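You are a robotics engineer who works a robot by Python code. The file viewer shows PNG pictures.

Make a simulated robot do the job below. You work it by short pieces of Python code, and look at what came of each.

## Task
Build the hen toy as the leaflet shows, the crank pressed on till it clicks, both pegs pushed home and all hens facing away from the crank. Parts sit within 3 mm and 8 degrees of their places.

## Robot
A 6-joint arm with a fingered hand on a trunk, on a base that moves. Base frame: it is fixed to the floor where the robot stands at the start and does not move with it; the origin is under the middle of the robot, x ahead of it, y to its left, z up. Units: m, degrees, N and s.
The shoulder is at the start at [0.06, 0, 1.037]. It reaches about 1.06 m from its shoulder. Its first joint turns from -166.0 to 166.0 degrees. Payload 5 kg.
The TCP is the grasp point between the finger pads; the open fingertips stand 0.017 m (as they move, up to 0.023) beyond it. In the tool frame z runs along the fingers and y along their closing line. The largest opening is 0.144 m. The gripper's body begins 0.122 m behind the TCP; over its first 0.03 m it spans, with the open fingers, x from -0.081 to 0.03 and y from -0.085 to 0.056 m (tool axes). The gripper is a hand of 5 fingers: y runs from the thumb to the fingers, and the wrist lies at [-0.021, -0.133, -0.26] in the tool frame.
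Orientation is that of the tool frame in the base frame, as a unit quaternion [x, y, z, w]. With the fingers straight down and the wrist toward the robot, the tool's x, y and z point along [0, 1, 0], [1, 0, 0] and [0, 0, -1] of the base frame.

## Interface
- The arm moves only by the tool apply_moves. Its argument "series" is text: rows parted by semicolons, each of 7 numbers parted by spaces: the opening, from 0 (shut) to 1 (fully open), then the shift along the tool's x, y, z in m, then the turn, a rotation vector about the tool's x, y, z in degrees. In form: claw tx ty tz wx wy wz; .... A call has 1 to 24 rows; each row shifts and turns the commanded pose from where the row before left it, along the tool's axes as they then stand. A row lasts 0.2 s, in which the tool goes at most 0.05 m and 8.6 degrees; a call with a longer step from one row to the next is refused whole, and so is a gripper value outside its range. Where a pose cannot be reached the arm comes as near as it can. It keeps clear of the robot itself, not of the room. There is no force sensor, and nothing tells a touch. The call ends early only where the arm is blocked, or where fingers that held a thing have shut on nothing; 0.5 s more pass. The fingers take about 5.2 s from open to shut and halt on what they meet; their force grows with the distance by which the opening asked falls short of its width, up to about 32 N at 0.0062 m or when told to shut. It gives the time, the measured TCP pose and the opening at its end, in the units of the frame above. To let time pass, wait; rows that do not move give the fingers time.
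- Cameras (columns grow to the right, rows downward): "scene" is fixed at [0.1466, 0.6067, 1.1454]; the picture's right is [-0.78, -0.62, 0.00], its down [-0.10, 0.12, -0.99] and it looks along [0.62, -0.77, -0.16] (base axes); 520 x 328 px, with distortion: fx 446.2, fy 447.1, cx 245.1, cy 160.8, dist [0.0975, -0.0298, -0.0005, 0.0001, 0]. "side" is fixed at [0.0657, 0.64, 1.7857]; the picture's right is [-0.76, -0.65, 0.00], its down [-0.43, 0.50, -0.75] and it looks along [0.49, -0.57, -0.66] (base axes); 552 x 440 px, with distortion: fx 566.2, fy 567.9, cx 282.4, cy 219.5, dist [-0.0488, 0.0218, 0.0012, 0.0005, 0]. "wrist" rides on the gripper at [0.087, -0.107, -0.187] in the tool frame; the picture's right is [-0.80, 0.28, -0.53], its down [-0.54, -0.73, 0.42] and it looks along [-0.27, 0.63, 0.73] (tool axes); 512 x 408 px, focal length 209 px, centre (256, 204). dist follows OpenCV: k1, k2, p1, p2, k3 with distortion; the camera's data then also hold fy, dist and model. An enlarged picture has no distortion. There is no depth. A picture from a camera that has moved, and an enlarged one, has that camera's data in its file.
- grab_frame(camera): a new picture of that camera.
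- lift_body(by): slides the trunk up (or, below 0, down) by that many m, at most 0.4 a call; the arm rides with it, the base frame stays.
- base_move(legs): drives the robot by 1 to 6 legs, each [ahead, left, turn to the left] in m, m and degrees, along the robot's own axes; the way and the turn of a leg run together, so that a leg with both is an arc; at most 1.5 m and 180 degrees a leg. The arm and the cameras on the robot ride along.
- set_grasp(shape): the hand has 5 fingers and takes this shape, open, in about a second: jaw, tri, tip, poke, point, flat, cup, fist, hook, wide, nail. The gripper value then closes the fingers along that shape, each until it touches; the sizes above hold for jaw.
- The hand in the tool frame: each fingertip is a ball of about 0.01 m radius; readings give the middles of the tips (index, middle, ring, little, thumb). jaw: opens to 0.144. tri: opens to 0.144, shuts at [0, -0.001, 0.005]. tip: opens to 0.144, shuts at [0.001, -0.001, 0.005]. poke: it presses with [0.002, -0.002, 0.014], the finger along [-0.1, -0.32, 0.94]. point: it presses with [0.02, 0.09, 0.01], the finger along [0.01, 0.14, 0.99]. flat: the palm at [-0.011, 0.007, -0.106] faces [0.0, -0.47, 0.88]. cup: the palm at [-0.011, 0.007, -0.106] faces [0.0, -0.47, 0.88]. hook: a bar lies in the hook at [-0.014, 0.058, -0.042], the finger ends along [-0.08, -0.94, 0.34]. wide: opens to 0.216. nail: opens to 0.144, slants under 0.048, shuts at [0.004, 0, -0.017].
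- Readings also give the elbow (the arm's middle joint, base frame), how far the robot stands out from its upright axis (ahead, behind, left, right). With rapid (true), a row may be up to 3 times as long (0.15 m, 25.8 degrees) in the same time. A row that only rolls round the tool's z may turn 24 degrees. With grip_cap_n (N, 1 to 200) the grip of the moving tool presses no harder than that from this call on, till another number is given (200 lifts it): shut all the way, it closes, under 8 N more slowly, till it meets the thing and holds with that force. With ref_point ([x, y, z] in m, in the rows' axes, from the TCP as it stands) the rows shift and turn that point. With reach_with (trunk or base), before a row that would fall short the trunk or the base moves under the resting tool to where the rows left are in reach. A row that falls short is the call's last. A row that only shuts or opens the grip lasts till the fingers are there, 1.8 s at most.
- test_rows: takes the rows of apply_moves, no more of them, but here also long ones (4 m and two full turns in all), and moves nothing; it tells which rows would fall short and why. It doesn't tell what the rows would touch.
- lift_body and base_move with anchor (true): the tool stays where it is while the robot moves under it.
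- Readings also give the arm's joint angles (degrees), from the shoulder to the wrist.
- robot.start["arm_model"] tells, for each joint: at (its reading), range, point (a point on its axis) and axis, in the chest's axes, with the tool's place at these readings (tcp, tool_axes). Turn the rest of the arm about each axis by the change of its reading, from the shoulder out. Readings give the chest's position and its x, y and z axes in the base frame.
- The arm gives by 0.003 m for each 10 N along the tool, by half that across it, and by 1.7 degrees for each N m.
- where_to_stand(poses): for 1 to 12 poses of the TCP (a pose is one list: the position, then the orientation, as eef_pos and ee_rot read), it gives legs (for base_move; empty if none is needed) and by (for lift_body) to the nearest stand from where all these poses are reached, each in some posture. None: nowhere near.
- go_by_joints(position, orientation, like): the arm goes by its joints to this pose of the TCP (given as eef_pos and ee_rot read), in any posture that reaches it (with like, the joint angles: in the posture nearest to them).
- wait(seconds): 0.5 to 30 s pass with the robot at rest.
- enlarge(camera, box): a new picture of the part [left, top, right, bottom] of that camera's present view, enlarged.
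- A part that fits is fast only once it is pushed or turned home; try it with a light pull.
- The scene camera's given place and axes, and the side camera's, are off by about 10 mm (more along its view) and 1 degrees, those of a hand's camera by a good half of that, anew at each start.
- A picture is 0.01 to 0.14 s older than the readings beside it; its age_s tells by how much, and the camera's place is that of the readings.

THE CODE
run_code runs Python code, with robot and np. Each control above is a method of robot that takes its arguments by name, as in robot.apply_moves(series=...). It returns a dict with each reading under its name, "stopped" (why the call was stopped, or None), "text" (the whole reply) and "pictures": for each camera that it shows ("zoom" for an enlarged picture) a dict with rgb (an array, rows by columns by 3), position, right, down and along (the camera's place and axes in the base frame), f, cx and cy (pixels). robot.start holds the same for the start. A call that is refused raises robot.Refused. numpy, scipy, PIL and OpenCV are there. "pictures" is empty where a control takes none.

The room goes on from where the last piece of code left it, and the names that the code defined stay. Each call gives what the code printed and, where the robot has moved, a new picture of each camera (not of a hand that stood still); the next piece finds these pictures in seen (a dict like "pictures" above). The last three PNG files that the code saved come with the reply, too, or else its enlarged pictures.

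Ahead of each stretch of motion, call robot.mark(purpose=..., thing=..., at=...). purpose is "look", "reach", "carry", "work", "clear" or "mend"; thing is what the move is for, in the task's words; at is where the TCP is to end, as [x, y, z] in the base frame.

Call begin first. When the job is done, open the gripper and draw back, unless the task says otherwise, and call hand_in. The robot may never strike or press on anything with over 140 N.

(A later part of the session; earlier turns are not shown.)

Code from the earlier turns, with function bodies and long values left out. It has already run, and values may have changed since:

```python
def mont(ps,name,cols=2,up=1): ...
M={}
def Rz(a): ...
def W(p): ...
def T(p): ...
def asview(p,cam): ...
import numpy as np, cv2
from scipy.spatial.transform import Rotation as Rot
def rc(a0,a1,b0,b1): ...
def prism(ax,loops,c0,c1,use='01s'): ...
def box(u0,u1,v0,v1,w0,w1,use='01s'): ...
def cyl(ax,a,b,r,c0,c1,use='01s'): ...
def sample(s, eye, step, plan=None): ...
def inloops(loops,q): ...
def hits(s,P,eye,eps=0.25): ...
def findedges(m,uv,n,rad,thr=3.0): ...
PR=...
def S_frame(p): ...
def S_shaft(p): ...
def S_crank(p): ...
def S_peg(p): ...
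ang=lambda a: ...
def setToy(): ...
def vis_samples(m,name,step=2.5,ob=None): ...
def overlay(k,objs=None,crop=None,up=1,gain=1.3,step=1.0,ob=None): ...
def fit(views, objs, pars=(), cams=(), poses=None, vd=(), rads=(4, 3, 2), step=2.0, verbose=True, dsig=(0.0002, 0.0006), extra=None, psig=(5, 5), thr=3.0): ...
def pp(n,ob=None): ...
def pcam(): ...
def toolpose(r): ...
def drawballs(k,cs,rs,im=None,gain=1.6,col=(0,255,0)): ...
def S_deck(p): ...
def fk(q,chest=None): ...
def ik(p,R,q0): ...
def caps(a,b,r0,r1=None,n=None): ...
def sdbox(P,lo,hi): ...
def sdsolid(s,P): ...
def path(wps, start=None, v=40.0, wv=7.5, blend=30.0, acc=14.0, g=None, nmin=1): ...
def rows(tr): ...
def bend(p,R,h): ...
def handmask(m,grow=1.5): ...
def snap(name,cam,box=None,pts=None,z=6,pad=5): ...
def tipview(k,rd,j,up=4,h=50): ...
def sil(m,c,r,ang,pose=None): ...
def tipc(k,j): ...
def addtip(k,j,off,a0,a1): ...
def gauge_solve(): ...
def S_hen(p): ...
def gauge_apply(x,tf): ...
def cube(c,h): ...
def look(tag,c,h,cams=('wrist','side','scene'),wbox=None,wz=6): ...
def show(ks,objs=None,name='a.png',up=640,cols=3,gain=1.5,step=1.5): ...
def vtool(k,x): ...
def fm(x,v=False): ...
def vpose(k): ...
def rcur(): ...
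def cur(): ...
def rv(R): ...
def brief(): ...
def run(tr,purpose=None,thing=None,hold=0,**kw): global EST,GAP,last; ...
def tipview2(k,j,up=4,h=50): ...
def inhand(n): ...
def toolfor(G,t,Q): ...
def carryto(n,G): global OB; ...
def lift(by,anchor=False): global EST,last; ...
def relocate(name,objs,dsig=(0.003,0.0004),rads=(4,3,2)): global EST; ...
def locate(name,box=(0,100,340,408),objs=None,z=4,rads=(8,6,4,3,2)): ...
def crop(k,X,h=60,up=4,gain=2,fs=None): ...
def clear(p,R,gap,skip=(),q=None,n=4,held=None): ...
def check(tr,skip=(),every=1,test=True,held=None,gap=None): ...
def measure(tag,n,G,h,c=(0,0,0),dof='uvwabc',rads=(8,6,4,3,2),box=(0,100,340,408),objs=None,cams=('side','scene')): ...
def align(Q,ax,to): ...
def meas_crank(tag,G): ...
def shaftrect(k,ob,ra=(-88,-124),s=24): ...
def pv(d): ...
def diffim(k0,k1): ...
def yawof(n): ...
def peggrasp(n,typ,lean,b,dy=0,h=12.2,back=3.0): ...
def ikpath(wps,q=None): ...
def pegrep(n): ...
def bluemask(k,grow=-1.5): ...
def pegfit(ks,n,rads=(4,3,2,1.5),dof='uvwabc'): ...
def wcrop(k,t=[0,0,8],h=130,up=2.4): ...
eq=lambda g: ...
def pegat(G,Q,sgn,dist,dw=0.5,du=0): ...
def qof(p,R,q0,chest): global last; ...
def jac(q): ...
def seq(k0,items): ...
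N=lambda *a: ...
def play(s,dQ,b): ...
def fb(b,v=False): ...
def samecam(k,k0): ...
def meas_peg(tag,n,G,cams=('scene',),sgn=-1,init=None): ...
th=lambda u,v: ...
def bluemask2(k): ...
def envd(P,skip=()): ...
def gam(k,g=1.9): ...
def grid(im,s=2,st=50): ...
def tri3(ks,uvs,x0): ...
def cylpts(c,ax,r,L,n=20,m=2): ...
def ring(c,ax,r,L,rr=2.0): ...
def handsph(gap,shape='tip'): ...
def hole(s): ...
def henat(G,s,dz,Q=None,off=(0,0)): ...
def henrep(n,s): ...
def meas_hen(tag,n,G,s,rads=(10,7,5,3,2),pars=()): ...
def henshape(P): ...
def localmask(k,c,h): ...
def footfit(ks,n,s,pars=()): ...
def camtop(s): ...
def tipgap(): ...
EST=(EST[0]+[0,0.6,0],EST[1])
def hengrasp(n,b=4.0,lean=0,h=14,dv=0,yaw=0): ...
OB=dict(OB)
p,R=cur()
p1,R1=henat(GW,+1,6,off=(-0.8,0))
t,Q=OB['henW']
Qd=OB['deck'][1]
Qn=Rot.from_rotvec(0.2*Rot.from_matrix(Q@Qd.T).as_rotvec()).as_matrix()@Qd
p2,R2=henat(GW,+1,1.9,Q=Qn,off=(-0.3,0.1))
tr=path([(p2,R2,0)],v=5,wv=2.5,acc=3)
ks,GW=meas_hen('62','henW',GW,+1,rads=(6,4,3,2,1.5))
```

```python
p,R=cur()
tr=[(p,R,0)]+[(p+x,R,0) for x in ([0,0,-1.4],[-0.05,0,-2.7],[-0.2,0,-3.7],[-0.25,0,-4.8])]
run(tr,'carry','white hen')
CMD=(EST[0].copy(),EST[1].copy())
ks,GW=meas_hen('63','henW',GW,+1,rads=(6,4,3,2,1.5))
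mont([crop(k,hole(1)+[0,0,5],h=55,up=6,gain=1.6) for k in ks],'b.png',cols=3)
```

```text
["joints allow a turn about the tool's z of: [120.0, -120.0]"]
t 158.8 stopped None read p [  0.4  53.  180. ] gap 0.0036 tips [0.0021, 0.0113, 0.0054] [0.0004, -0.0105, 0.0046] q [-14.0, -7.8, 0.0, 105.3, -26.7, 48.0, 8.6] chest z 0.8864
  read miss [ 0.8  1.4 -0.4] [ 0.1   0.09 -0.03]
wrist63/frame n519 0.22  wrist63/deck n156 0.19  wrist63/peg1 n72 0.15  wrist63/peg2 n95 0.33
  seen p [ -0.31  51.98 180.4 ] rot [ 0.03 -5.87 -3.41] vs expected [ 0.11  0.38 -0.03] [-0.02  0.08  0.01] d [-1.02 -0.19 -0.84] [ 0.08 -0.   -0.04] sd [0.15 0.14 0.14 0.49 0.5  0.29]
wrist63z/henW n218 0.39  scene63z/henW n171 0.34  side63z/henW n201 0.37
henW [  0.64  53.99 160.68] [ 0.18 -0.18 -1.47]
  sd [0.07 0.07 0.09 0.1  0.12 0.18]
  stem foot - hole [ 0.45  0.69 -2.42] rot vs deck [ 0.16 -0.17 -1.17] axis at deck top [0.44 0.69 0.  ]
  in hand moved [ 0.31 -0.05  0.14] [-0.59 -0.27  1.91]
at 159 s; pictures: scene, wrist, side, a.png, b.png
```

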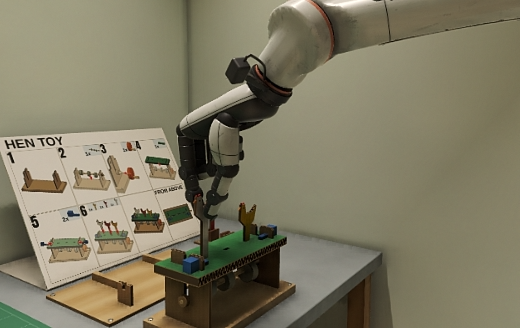

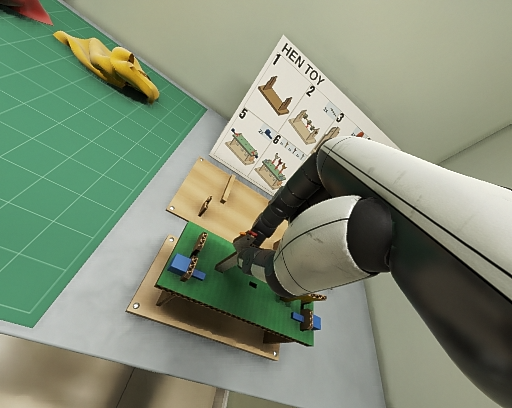

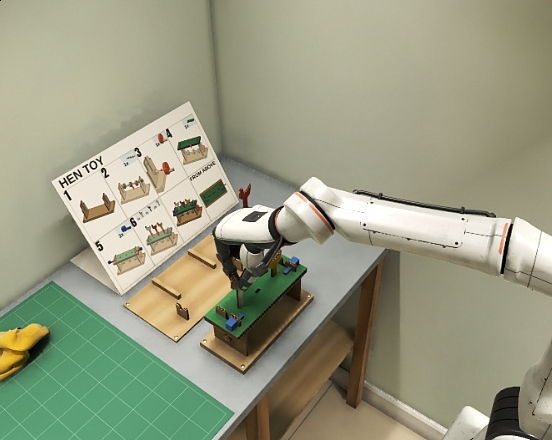

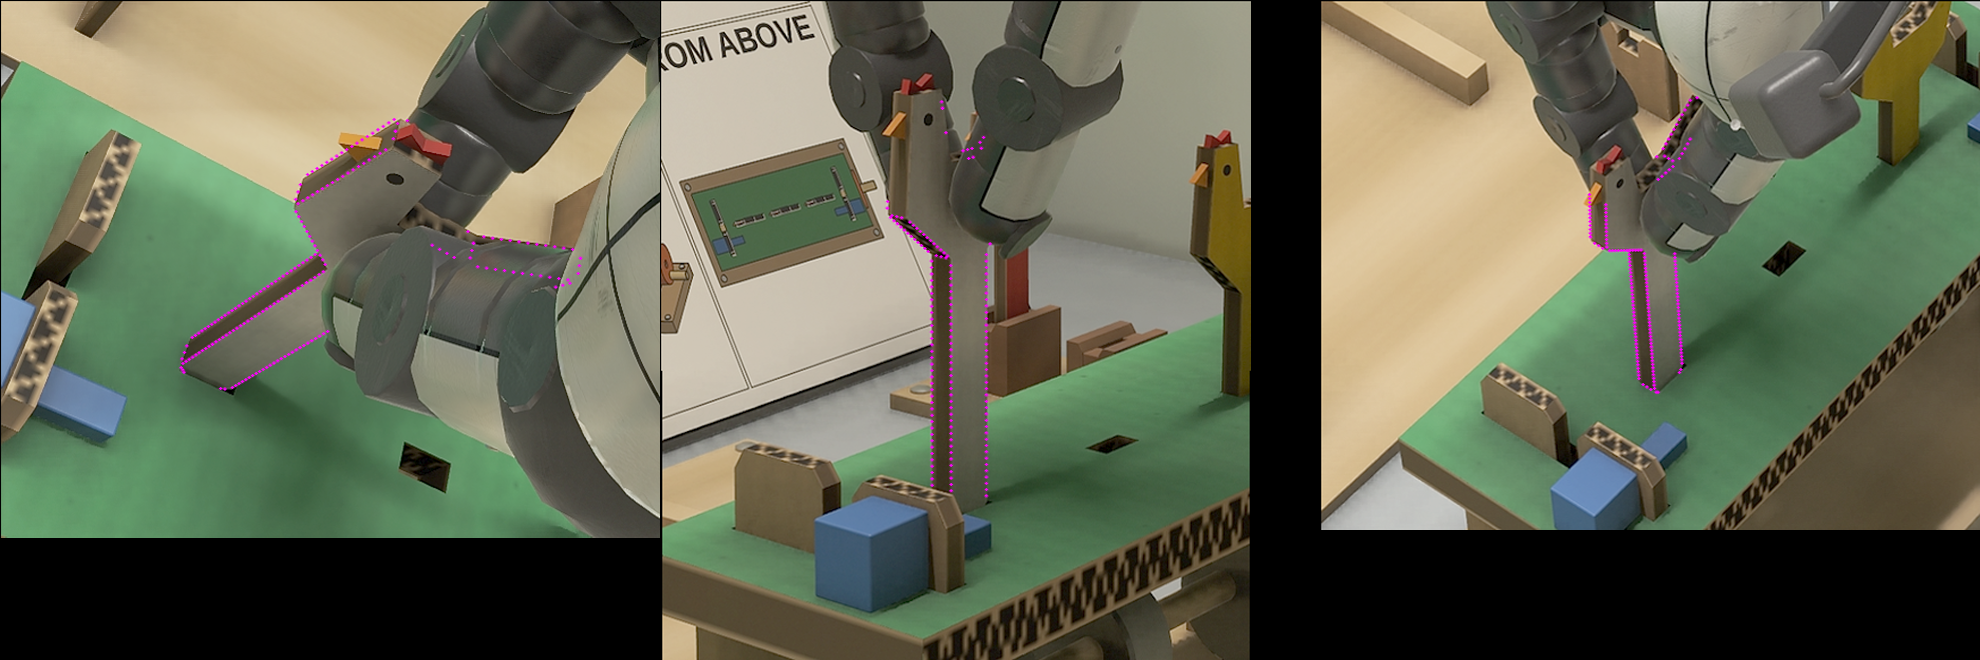

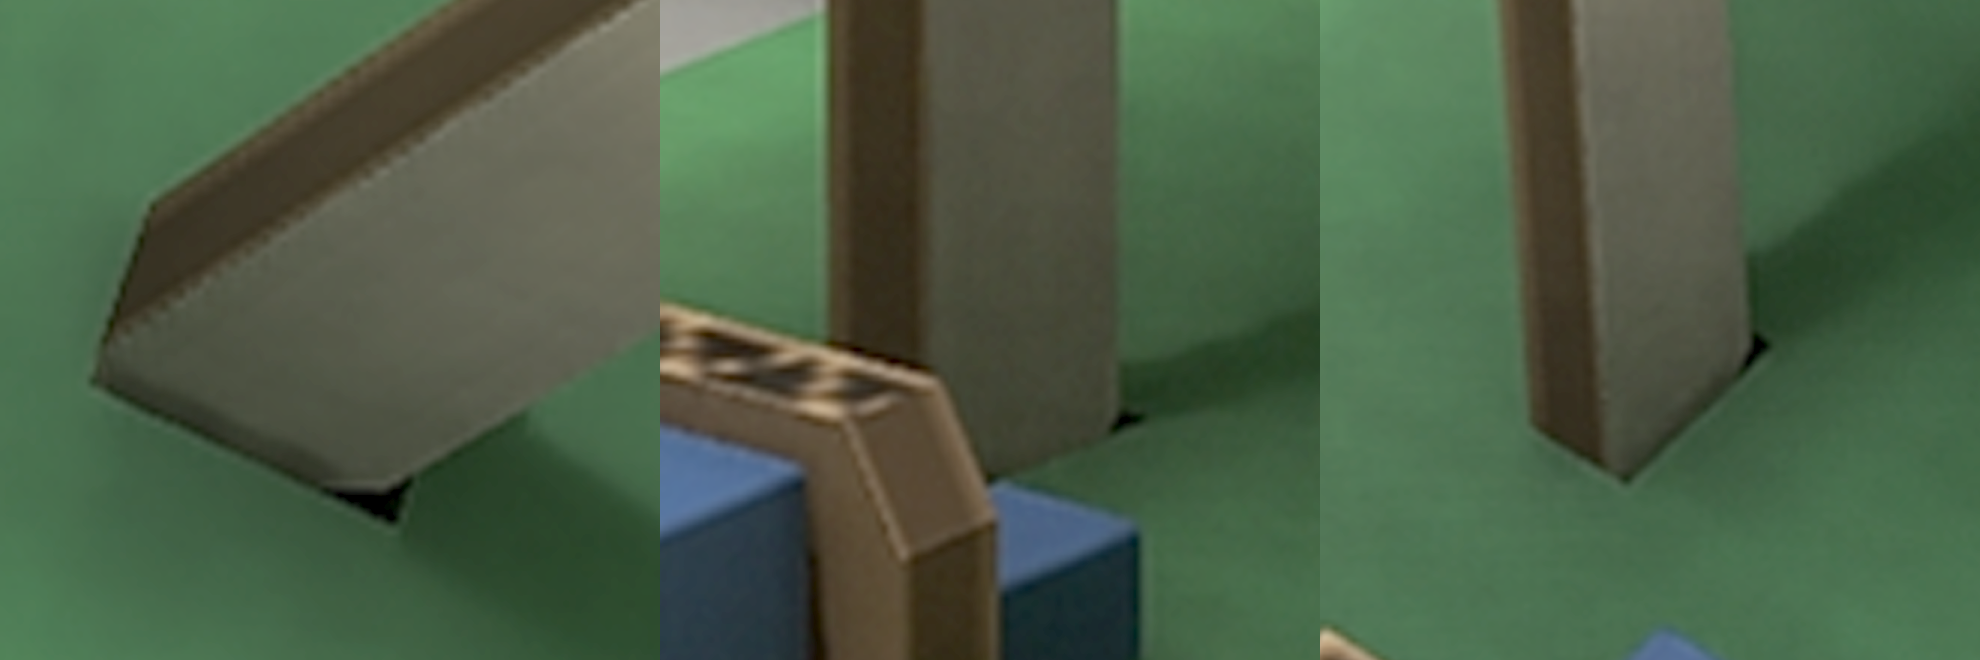

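```python
p,R=cur(); dz=camtop(1)+0.6-hole(1)[2]+2.42; print(dz)
tr=path([(p+[-0.35,-0.55,-2.0],R,0),(p+[-0.4,-0.55,dz],R,0)],v=7,acc=2.5,blend=1); print(len(tr))
run(tr,'carry','white hen')
CMD=(EST[0].copy(),EST[1].copy())
ks,GW=meas_hen('64','henW',GW,+1,rads=(6,4,3,2,1.5)); print(camtop(1)-hole(1)[2])
```

```text
-23.93217129025355
8
["joints allow a turn about the tool's z of: [120.0, -120.0]"]
t 160.5 stopped None read p [ -0.5  51.8 157.1] gap 0.0036 tips [0.0021, 0.0113, 0.0054] [0.0004, -0.0105, 0.0046] q [-14.0, -7.6, 0.0, 108.5, -26.5, 44.2, 11.0] chest z 0.8865
  read miss [0.3 0.3 0.6] [ 0.03 -0.06  0.03]
wrist64/frame n514 0.19  wrist64/deck n137 0.20  wrist64/peg1 n36 0.09  wrist64/peg2 n97 0.34
  seen p [ -0.85  51.38 156.77] rot [ 0.08 -5.89 -3.44] vs expected [-0.14 -0.05  0.31] [ 0.05 -0.03 -0.03] d [-1.34 -1.33 -0.55] [-0.01 -0.03 -0.07] sd [0.13 0.12 0.14 0.46 0.49 0.29]
wrist64z/henW n159 0.29  scene64z/henW n125 0.26  side64z/henW n150 0.51
henW [  0.22  53.51 136.85] [ 0.93  0.1  -1.34]
  sd [0.08 0.08 0.11 0.22 0.26 0.16]
  stem foot - hole [ -0.25   1.03 -26.25] rot vs deck [ 0.92  0.1  -1.03] axis at deck top [-0.21  0.61  0.  ]
  in hand moved [0.11 0.09 0.21] [ 0.33  0.7  -0.09]
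-26.952171290253546
at 161 s; pictures: scene, wrist, side, a.png
```

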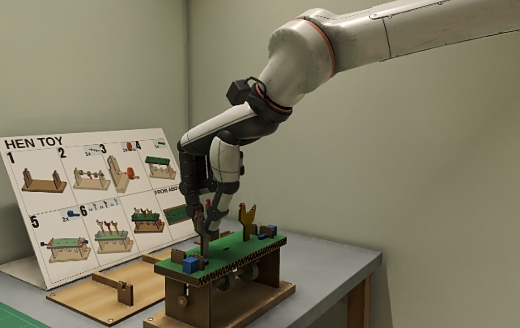

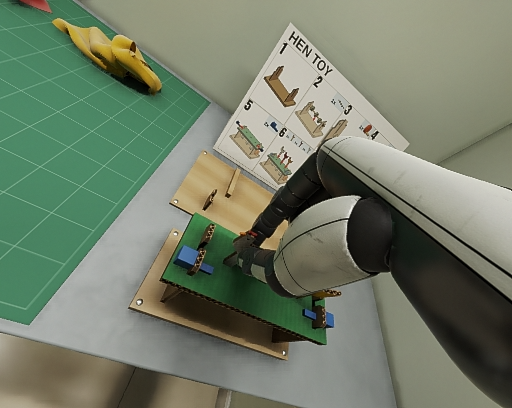

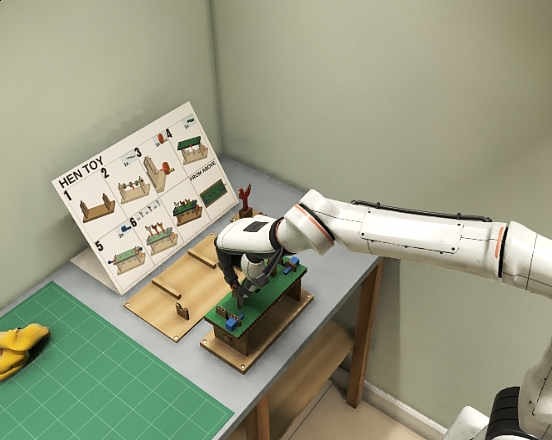

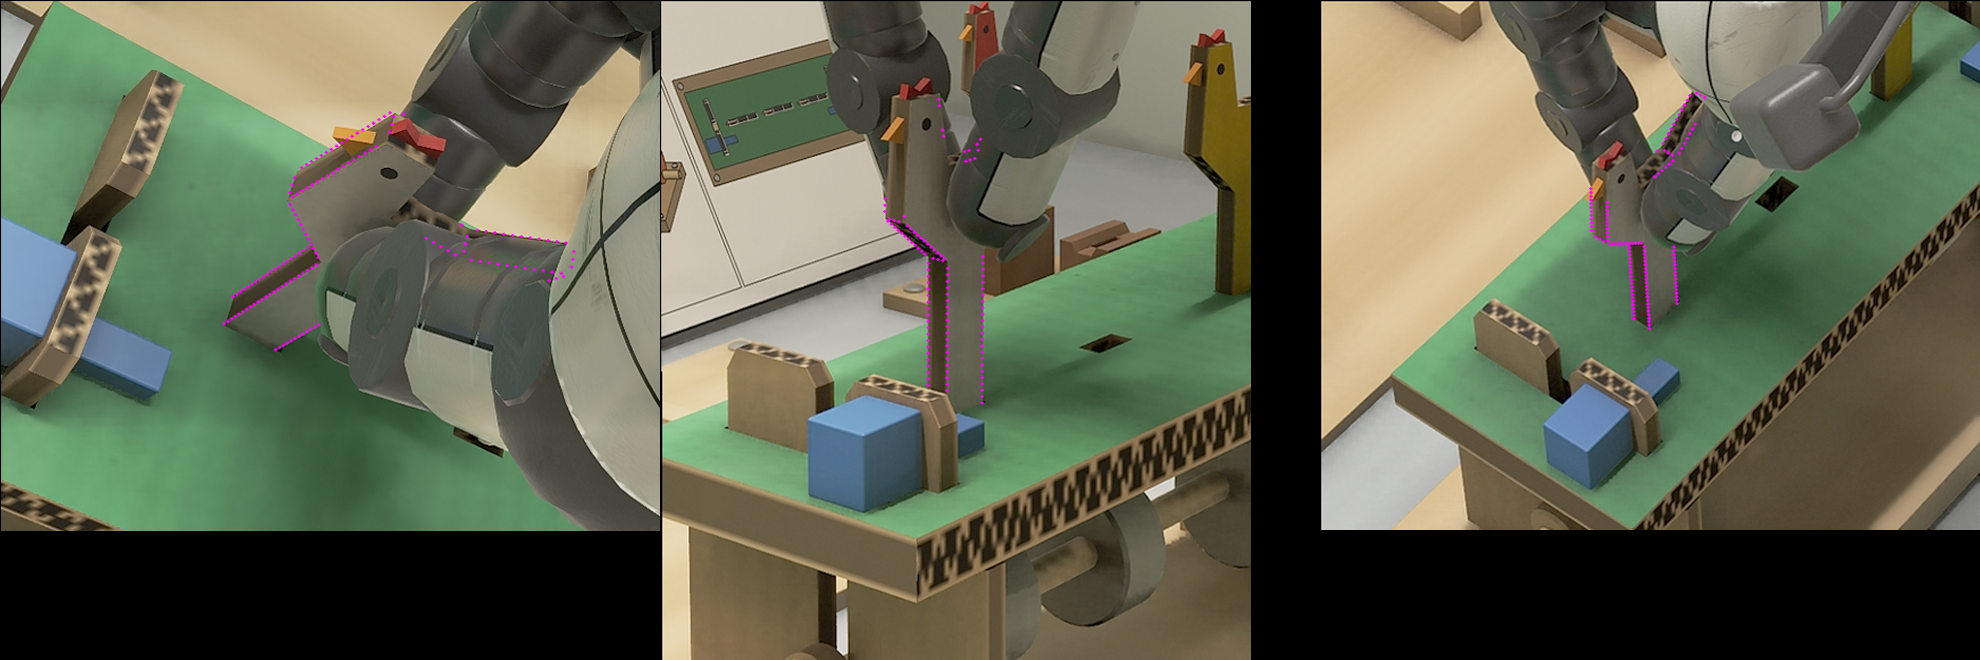

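```python
p,R=cur(); OB=dict(OB); OB['henW']=(np.r_[hole(1)[:2],camtop(1)-PR['hb']],OB['deck'][1])
pr=p+[0,0,-0.4]
trA=[(p,R,0),(pr,R,18),(pr,R,18)]
pg,Rg=hengrasp('henR',5.8,0,h=15,dv=-0.3,yaw=-3); pg[0]-=0.5
trB=path([(pr+[0,-30,32],R,18),(pr+[70,-85,36],None),(pg+[-1,26,48],Rg,18),(pg,Rg,18)],start=(pr,R),g=18,v=42,acc=8,blend=[14,30,26])
check(trB)
pf,Rf=henat(GW,0,camtop(0)-hole(0)[2]); print(pf,clear(pf,Rf,4,skip=('henR',),n=4,held=('henR',GW)),clear(pf,Rf,18,skip=('henR',),n=3))
```

```text
0 | [ -1.  51. 156.] | 18 | [-14.  -8. 109. -27.  44.  11.] |  | 5.6 henW/itip | 35.5 peg2/ttip | 36.4 frame/ttip
1 | [ -1.  48. 160.] | 18 | [-13.  -8. 108. -26.  44.  10.] |  | 5.6 henW/itip | 40 peg2/ttip | 41.1 frame/ttip
2 | [ -1.  40. 169.] | 18 | [-12.  -8. 107. -25.  45.   8.] |  | 6 henW/itip | 51 deck/ttip | 51.7 peg2/ttip
3 | [ -0.  26. 183.] | 18 | [-10.  -8. 106. -23.  47.   3.] |  | 8.1 henW/ttip | 53.8 henY/ttip | 65.1 deck/ttip
4 | [ 17.   7. 189.] | 18 | [ -7.  -6. 102. -20.  48.  -1.] |  | 15.7 henW/ttip | 36.9 henY/ttip | 71.6 deck/ttip
5 | [ 45. -14. 191.] | 18 | [ -4.  -2.  98. -17.  48.  -6.] |  | 26.7 henY/ttip | 41 henW/ttip | 73.2 deck/ttip
6 | [ 75. -41. 189.] | 18 | [ -1.   3.  92. -13.  48. -11.] |  | 41.4 henY/thumb | 71.4 henW/thumb | 72.5 deck/ttip
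7 | [102. -71. 181.] | 18 | [  2.   8.  88. -10.  48. -16.] |  | 59.8 henY/thumb | 69.9 frame/ttip | 73.5 deck/ttip
8 | [ 129. -100.  173.] | 18 | [  5.  13.  83.  -7.  48. -21.] |  | 82.7 deck/ttip | 83.6 frame/ttip | 85.3 henY/thumb
9 | [ 156. -130.  164.] | 18 | [  8.  19.  77.  -5.  49. -25.] |  | 99.2 deck/ttip | 101.6 frame/thumb | 113 henY/thumb
10 | [ 182. -160.  155.] | 18 | [ 10.  25.  69.  -3.  51. -28.] |  | 82.4 henR/itip | 116.1 frame/ttip | 118.3 deck/thumb
11 | [ 209. -189.  146.] | 18 | [ 12.  31.  61.  -3.  54. -32.] |  | 45.6 henR/itip | 106.8 stand/ttip | 108.8 frame/ttip
12 | [ 231. -215.  137.] | 18 | [ 14.  38.  52.  -3.  57. -34.] |  | 20.4 henR/itip | 90.9 stand/ttip | 92.4 frame/ttip
13 | [ 241. -233.  120.] | 18 | [ 15.  41.  49.  -1.  57. -36.] |  | 7.7 henR/itip | 71.4 stand/ttip | 73.2 frame/ttip
14 | [ 242. -243.  103.] | 18 | [ 16.  42.  51.   0.  55. -37.] |  | 6.2 henR/itip | 54.2 stand/ttip | 56 frame/ttip
15 | [ 242. -248.   92.] | 18 | [ 16.  42.  51.   1.  54. -37.] |  | 6.3 henR/ttip | 43.4 stand/ttip | 45.5 frame/ttip
16 | [ 242. -251.   88.] | 18 | [ 16.  42.  52.   2.  53. -38.] |  | 6.2 henR/ttip | 39.2 stand/ttip | 41.4 frame/ttip
every row is in reach
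[ -0.9859  -2.2147 149.3184] [(0.0, 'shaft', 'HELD'), (0.4, 'deck', 'HELD'), (8.8, 'henY', 'HELD'), (12.7, 'henW', 'HELD')] [(20.0, 'henY', 'curl'), (28.7, 'henW', 'index'), (31.5, 'deck', 'ttip')]
at 161 s; pictures: scene, wrist, side
```

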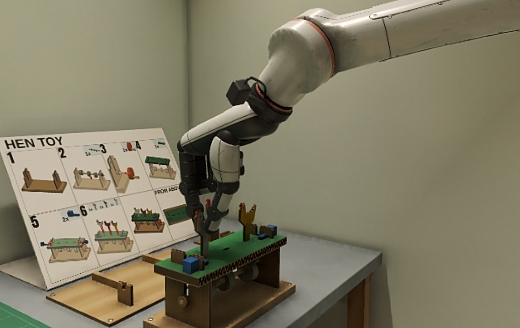

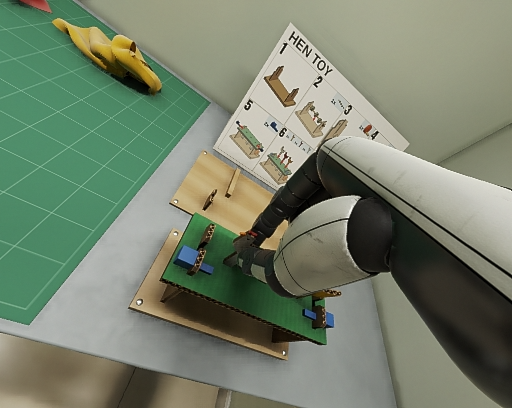

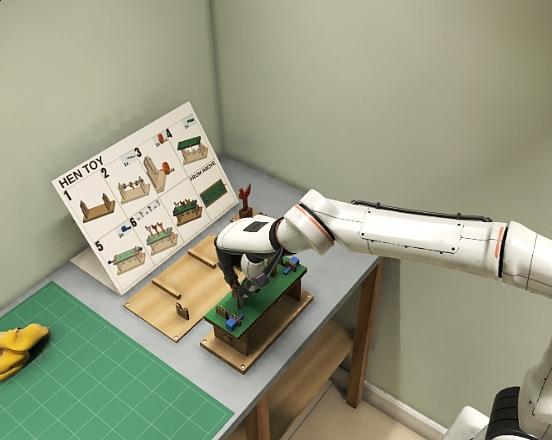

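```python
trA=[(p,R,0),(pr,R,19),(pr,R,19)]
trB=path([(pr+[0,-36,42],R,19),(pr+[70,-90,42],None),(pg+[-0.5,27,54],Rg,19),(pg,Rg,19)],start=(pr,R),g=19,v=42,acc=8,blend=[14,30,24])
print([clear(a,b,19,n=1)[0] for a,b,c in trB])
ok=run(trA,'clear','white hen'); print('tipgap',tipgap())
if ok and tipgap()>14:
    run(trB,'reach','red hen')
    CMD=(EST[0].copy(),EST[1].copy())
    OB=dict(OB)
    kd=look('65d',[0,0,110],[50,120,75],('side','scene'))
    fit(kd,['deck','peg1','peg2','henY','henW','shaft'],poses={'deck':'uvwabc','peg1':'uvwabc','peg2':'uvwabc','henY':'uvwabc','henW':'uvwabc','shaft':'uvwb'},rads=(6,4,3,2),step=1.2)
    for n in ('deck','peg1','peg2','henY','henW','shaft'): pp(n)
    henrep('henY',-1); henrep('henW',1); print([camtop(s)-hole(s)[2] for s in (-1,1)])
    locate('wrist65',box=(0,100,300,400),objs=['frame','henR'])
    ks=look('65z',OB['henR'][0]+[0,0,10],[40,30,45],('wrist','scene','side')); samecam(ks[0],'wrist65')
    show(ks,['henY','henW','henR'],name='b.png',gain=1.9); print(pg)
```

```text
[(6.1, 'henW', 'itip'), (6.1, 'henW', 'itip'), (6.6, 'henW', 'itip'), (10.3, 'henW', 'ttip'), (22.5, 'henW', 'ttip'), (26.0, 'henY', 'ttip'), (41.6, 'henY', 'thumb'), (60.4, 'henY', 'thumb'), (85.2, 'frame', 'ttip'), (101.6, 'deck', 'ttip'), (84.3, 'henR', 'itip'), (47.9, 'henR', 'itip'), (24.1, 'henR', 'itip'), (8.8, 'henR', 'ttip'), (6.7, 'henR', 'ttip'), (6.7, 'henR', 'ttip'), (6.7, 'henR', 'ttip')]
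["joints allow a turn about the tool's z of: [120.0, -120.0]"]
t 162.2 stopped None read p [  0.2  50.7 156.6] gap 0.0197 tips [0.0011, 0.019, 0.0062] [-0.0001, -0.0208, 0.0036] q [-14.0, -7.7, 0.0, 108.6, -26.6, 44.1, 11.1] chest z 0.8864
  read miss [ 1.  -0.7  0.2] [-0.01 -0.03  0.06]
tipgap 20.102882101422193
["joints allow a turn about the tool's z of: [70.0, -30.0]"]
t 166.5 stopped None read p [ 242.8 -249.9   88.3] gap 0.0197 tips [0.0011, 0.019, 0.0062] [-0.0001, -0.0208, 0.0036] q [16.2, 41.5, 0.0, 52.6, 2.0, 52.5, -37.5] chest z 0.8863
  read miss [0.9 0.7 0.6] [-0.03 -0.2  -0.14]
side65d/deck n259 0.17  side65d/peg1 n128 0.14  side65d/peg2 n157 0.16  side65d/henY n238 0.38  side65d/henW n254 0.31  side65d/shaft n68 0.27  scene65d/deck n224 0.13  scene65d/peg1 n122 0.20  scene65d/peg2 n142 0.29  scene65d/henY n255 0.34  scene65d/henW n253 0.35  scene65d/shaft n241 0.19
deck [  0.11  -0.37 101.27] [-0.   -0.   -0.32]
peg1 [ -17.74 -103.95  101.71] [-0.36  0.19 90.17]
peg2 [-18.47 103.83 101.64] [  0.1   -0.11 -89.87]
henY [ -0.18 -55.18 127.7 ] [ 1.12 -0.44 -2.65]
henW [ -0.06  52.12 135.72] [ 1.41 -1.14 -1.79]
shaft [ 0.03 -0.04 51.46] [  0.   -16.59   0.2 ]
  stem foot - hole [  0.54   0.23 -35.36] rot vs deck [ 1.11 -0.47 -2.33] axis at deck top [ 0.24 -0.45  0.  ]
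  stem foot - hole [  0.81   0.11 -27.33] rot vs deck [ 1.39 -1.17 -1.46] axis at deck top [ 0.25 -0.54  0.  ]
[np.float64(-34.99751645248398), np.float64(-26.9052121009951)]
wrist65/frame n173 0.21  wrist65/henR n113 0.26
  seen p [ 241.48 -249.69   87.89] rot [-0.15 -6.13 -3.19] vs expected [-0.36  0.9   0.18] [ 0.   -0.33 -0.19] d [-1.2   1.87  0.29] [ 0.08 -0.1  -0.06] sd [0.36 0.3  0.16 1.08 1.36 0.69]
[ 241.8441 -250.5916   87.7131]
at 167 s; pictures: scene, wrist, side, b.png
```

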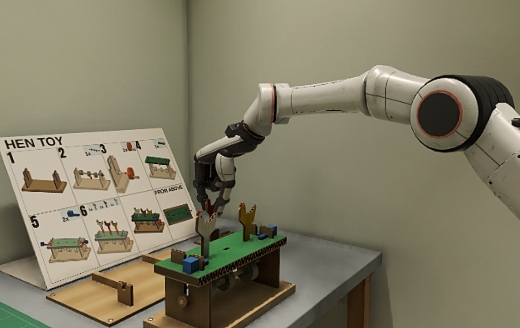

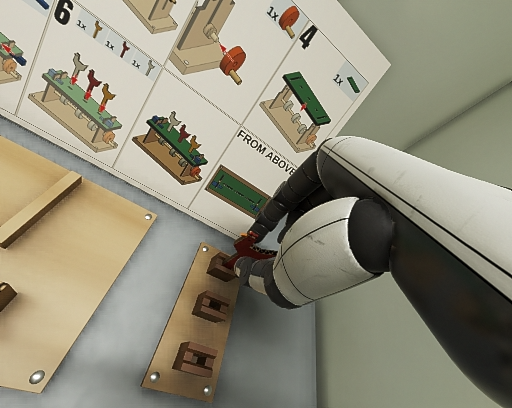

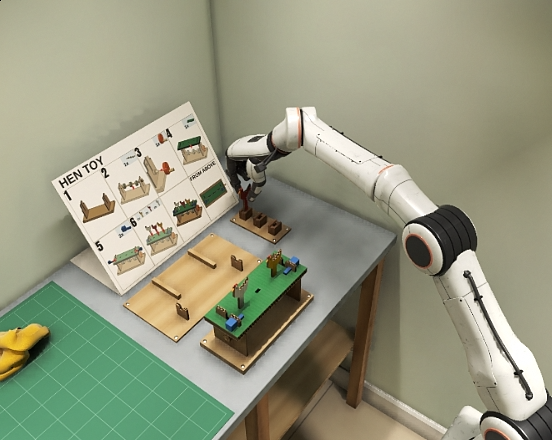

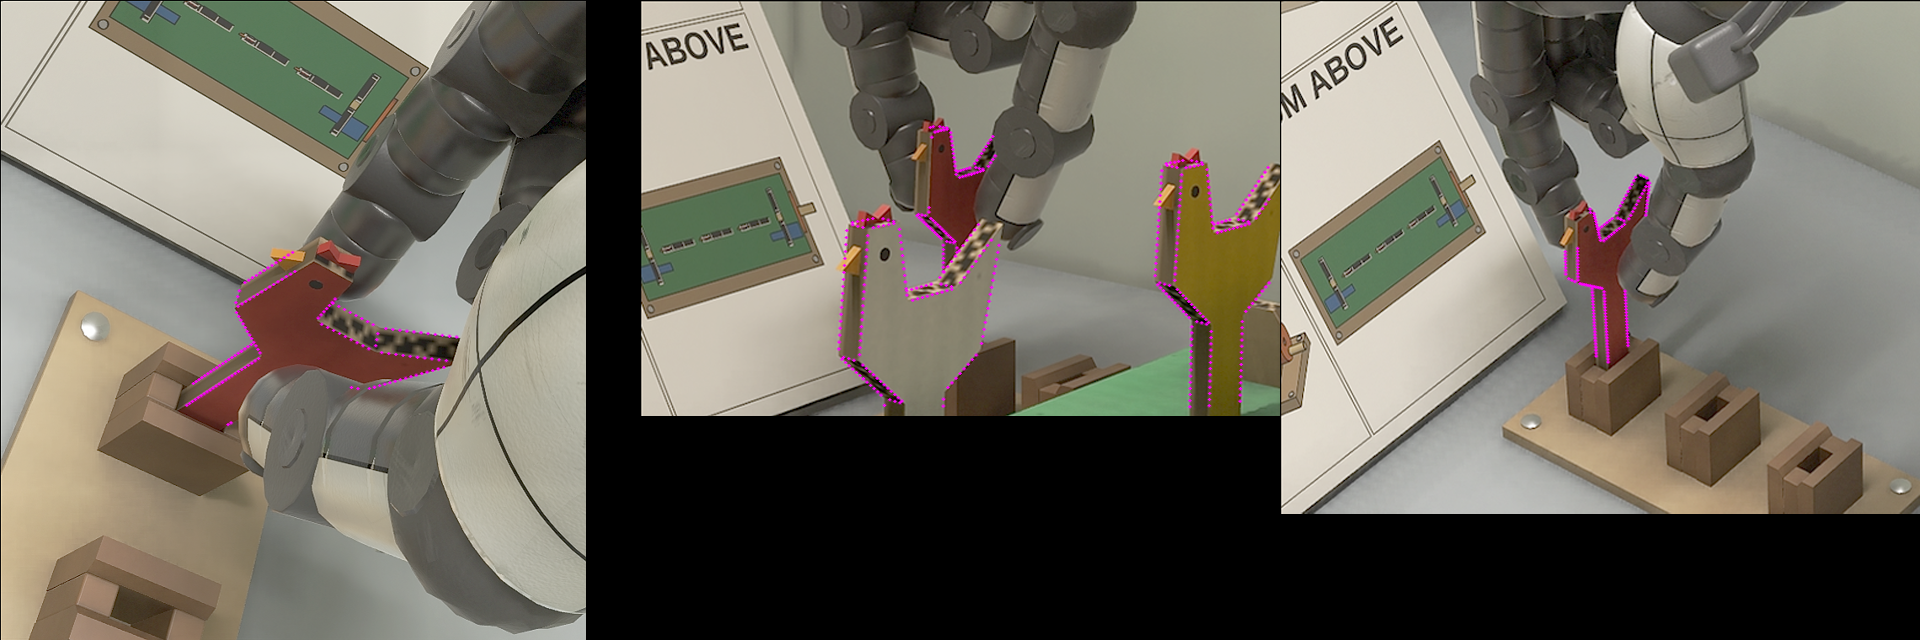

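```python
STATIC=['frame','deck','shaft','peg1','peg2','henY','henW']
p,R=cur()
run([(p,R,19),(p,R,0)],'reach','red hen',hold=1,grip_cap_n=10)
CMD=(EST[0].copy(),EST[1].copy())
OB=dict(OB)
locate('wrist66',box=(0,100,300,400),objs=['frame'])
ks=look('66z',OB['henR'][0]+[0,0,0],[25,30,45],('wrist','scene','side')); samecam(ks[0],'wrist66'); handmask(M[ks[0]])
fit(ks,['henR'],poses={'henR':'uvwabc'},rads=(6,4,3,2),step=1.0); pp('henR'); print(fit.sd)
GR=inhand('henR'); print(GR[0],GW[0],rv(GR[1]@GW[1].T))
show(ks,['henY','henW','henR'],name='b.png',gain=1.9)
p,R=cur(); p1,R1=henat(GR,0,6,off=(-0.5,0.8))
tr=path([(p+[0,0,52],R,0),(p+[-28,30,88],None),(p1+[60,-22,16],R1),(p1+[0,0,13],R1),(p1,R1)],v=42,acc=7,blend=[16,40,40,11])
check(tr,held=('henR',GR),gap=4)
```

```text
["joints allow a turn about the tool's z of: [70.0, -30.0]"]
t 168.2 stopped None read p [ 242.7 -250.1   88.3] gap 0.003 tips [0.0013, 0.0107, 0.0058] [0.0005, -0.0109, 0.0042] q [16.2, 41.5, 0.0, 52.6, 2.0, 52.6, -37.5] chest z 0.8863
  read miss [ 1.2 -0.4  0.4] [-0.03  0.13  0.05]
wrist66/frame n177 0.24
  seen p [ 241.47 -249.83   87.95] rot [-0.13 -6.09 -3.17] vs expected [-0.01 -0.13  0.06] [0.02 0.04 0.02] d [-1.1   1.74  0.37] [ 0.11 -0.06 -0.04] sd [0.45 0.35 0.22 1.24 1.69 0.67]
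wrist66z/henR n154 0.19  scene66z/henR n73 0.42  side66z/henR n140 0.28
henR [ 242.6  -249.27   68.06] [0.32 0.12 2.59]
[0.1204 0.1001 0.163  0.254  0.3299 0.151 ]
[ 0.6077 -1.0288 19.8986] [ 2.107  -1.1087 19.9242] [ 0.18 -0.02 -3.69]
0 | [ 241. -250.   88.] | 0 | [ 16.  41.  53.   2.  52. -37.] |  | -11.1 stand/HELD | -9.9 frame/HELD | 6.2 table/HELD
1 | [ 241. -250.   92.] | 0 | [ 16.  41.  53.   2.  53. -37.] |  | -11.9 stand/HELD | -9.9 frame/HELD | 10.6 table/HELD
2 | [ 241. -250.  104.] | 0 | [ 16.  41.  51.   1.  55. -37.] |  | -10.2 stand/HELD | -9.7 frame/HELD | 21.8 table/HELD
3 | [ 241. -250.  122.] | 0 | [ 16.  42.  48.  -1.  58. -37.] |  | 8 stand/HELD | 8.5 frame/HELD | 40 table/HELD
4 | [ 237. -245.  145.] | 0 | [ 16.  41.  46.  -2.  61. -37.] |  | 31.6 stand/HELD | 32.1 frame/HELD | 63.6 table/HELD
5 | [ 220. -227.  166.] | 0 | [ 15.  36.  51.  -3.  60. -35.] |  | 52.6 stand/HELD | 54.7 frame/HELD | 84.4 table/HELD
6 | [ 197. -199.  179.] | 0 | [ 13.  29.  60.  -4.  57. -32.] |  | 72.6 stand/HELD | 74.9 frame/HELD | 97.3 table/HELD
7 | [ 171. -166.  184.] | 0 | [ 10.  22.  69.  -5.  54. -28.] |  | 92.3 frame/HELD | 95.2 stand/HELD | 102.1 table/HELD
8 | [ 146. -133.  189.] | 0 | [  8.  16.  76.  -8.  52. -23.] |  | 75.8 frame/HELD | 101.2 deck/HELD | 106.9 table/HELD
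9 | [ 120. -101.  193.] | 0 | [  4.  11.  83. -11.  50. -17.] |  | 72.8 frame/HELD | 75.4 deck/HELD | 91.7 henY/thumb
10 | [ 94. -68. 198.] | 0 | [  1.   6.  88. -14.  50. -11.] |  | 51.2 deck/HELD | 59.7 frame/HELD | 67 henY/thumb
11 | [ 70. -38. 203.] | 0 | [ -3.   2.  92. -19.  50.  -5.] |  | 31.3 deck/HELD | 50.8 henY/thumb | 59.9 frame/HELD
12 | [ 45. -18. 204.] | 0 | [ -5.  -2.  97. -21.  50.  -1.] |  | 20.9 deck/HELD | 35.9 henY/ttip | 52.2 henW/ttip
13 | [ 22.  -8. 203.] | 0 | [ -7.  -6. 101. -23.  50.   1.] |  | 20.2 deck/HELD | 24.9 henY/HELD | 35.6 henW/HELD
14 | [  5.  -2. 202.] | 0 | [ -8.  -8. 103. -24.  50.   2.] |  | 18.7 deck/HELD | 23.7 henY/HELD | 24.3 henW/HELD
15 | [ -1.  -0. 193.] | 0 | [ -8.  -9. 105. -24.  49.   3.] |  | 10.3 deck/HELD | 18.4 henW/HELD | 23.5 henY/HELD
16 | [ -2.   0. 189.] | 0 | [ -8.  -9. 106. -24.  48.   4.] |  | 6 deck/HELD | 15.2 henW/HELD | 22.3 henY/HELD
every row is in reach
at 168 s; pictures: scene, wrist, side, b.png
```

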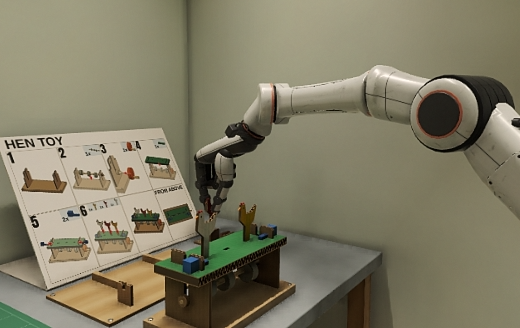

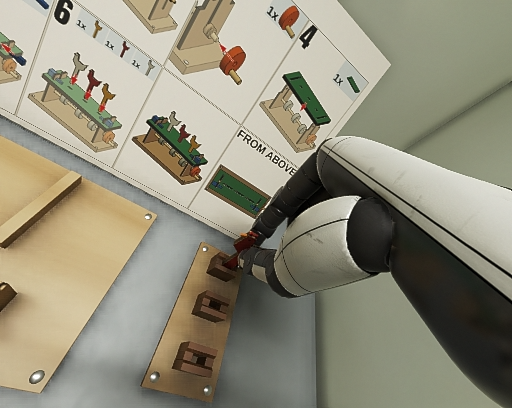

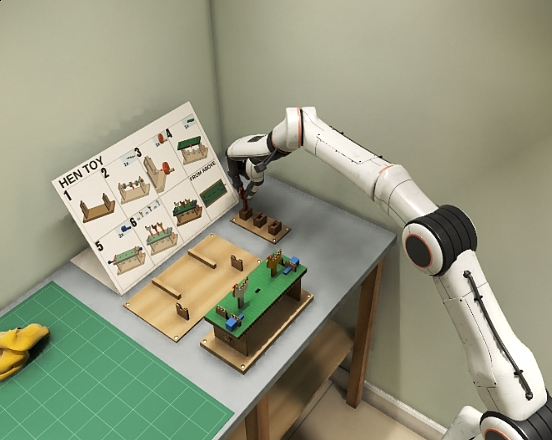

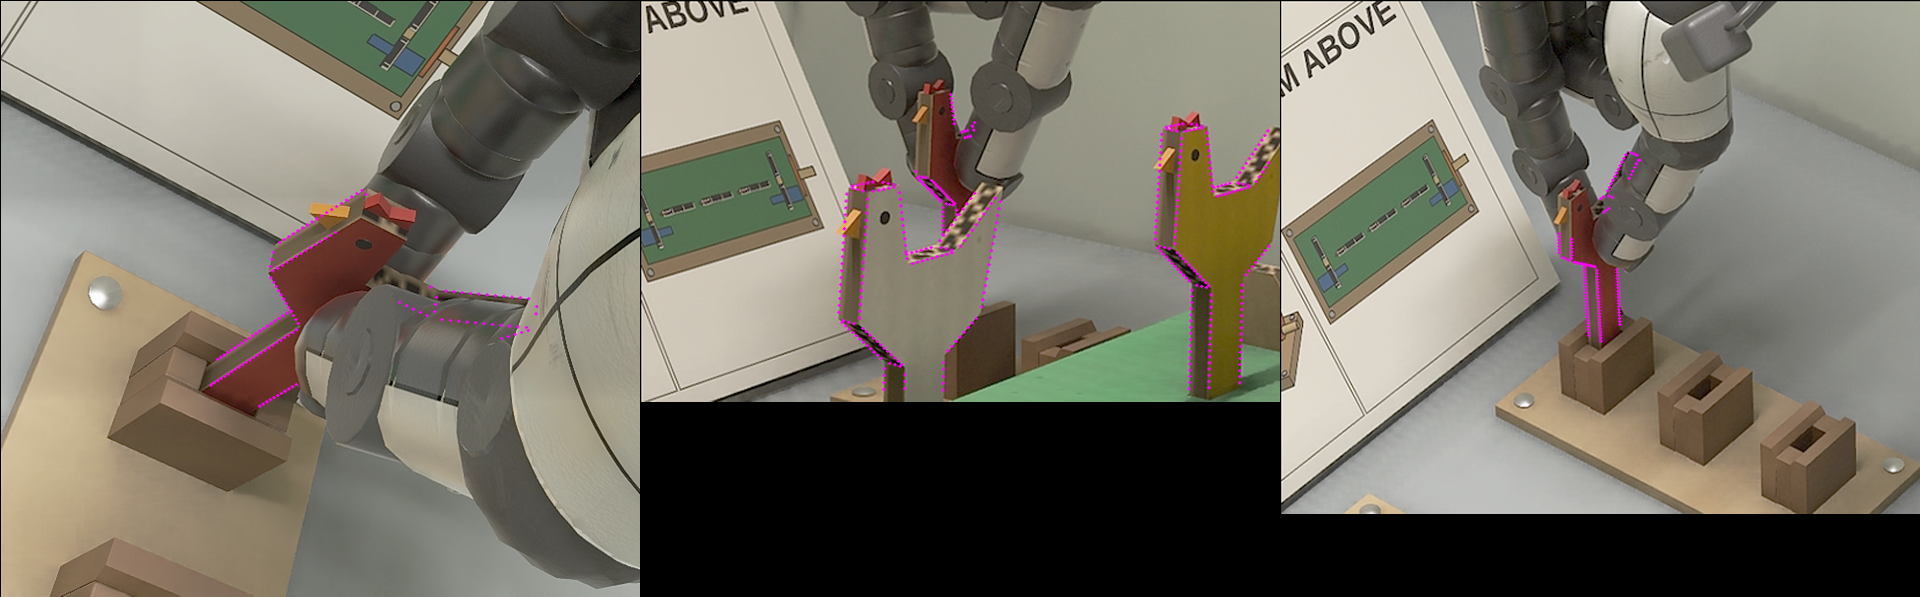

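```python
p1,R1=henat(GR,0,6,Q=Rz(1.5)@OB['deck'][1],off=(-0.6,0.8))
tr=path([(p+[0,0,52],R,0),(p+[-28,30,88],None),(p1+[60,-22,16],R1),(p1+[0,0,13],R1),(p1,R1)],v=42,acc=7,blend=[16,40,40,11])
run(tr,'carry','red hen')
CMD=(EST[0].copy(),EST[1].copy())
ks,GR=meas_hen('67','henR',GR,0,rads=(10,7,5,3,2,1.5)); d=footfit(ks,'henR',0)
```

```text
["joints allow a turn about the tool's z of: [120.0, -120.0]"]
t 172.4 stopped None read p [ -1.5  -1.1 189.3] gap 0.003 tips [0.0013, 0.0107, 0.0058] [0.0005, -0.0109, 0.0042] q [-7.4, -9.3, 0.0, 105.6, -21.8, 47.9, 0.4] chest z 0.8852
  read miss [ 0.1 -1.1  0.3] [-0.25  0.01  0.12]
wrist67/frame n524 0.18  wrist67/deck n196 0.25  wrist67/peg1 n60 0.22  wrist67/peg2 n101 0.54  wrist67/henY n16 0.60  wrist67/henW n173 0.51
  seen p [ -2.09  -0.71 189.53] rot [-0.73 -6.19 -4.48] vs expected [-0.42 -0.72  0.55] [-0.22  0.05  0.07] d [-1.14 -1.07 -0.34] [-0.02  0.07 -0.05] sd [0.12 0.12 0.11 0.4  0.4  0.29]
wrist67z/henR n216 0.27  scene67z/henR n206 0.27  side67z/henR n229 0.23
henR [ -0.79  -0.32 169.56] [-0.3  -0.05  1.08]
  sd [0.06 0.07 0.09 0.08 0.08 0.13]
  stem foot - hole [-0.84 -0.28  6.48] rot vs deck [-0.3  -0.05  1.4 ] axis at deck top [-0.83 -0.32  0.  ]
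  in hand moved [0.05 0.12 0.09] [-0.11 -0.09  0.16]
wrist67zL/henR n136 0.33  wrist67zL/deck n62 0.12  scene67zL/henR n132 0.50  scene67zL/deck n99 0.10  side67zL/henR n131 0.20  side67zL/deck n72 0.19
  LOCAL foot - hole [-0.81 -0.21  6.56] hole shift [-0.05 -0.07  0.  ] sd [0.09 0.09 0.12 0.05 0.07]
at 172 s; pictures: scene, wrist, side, a.png, b.png
```

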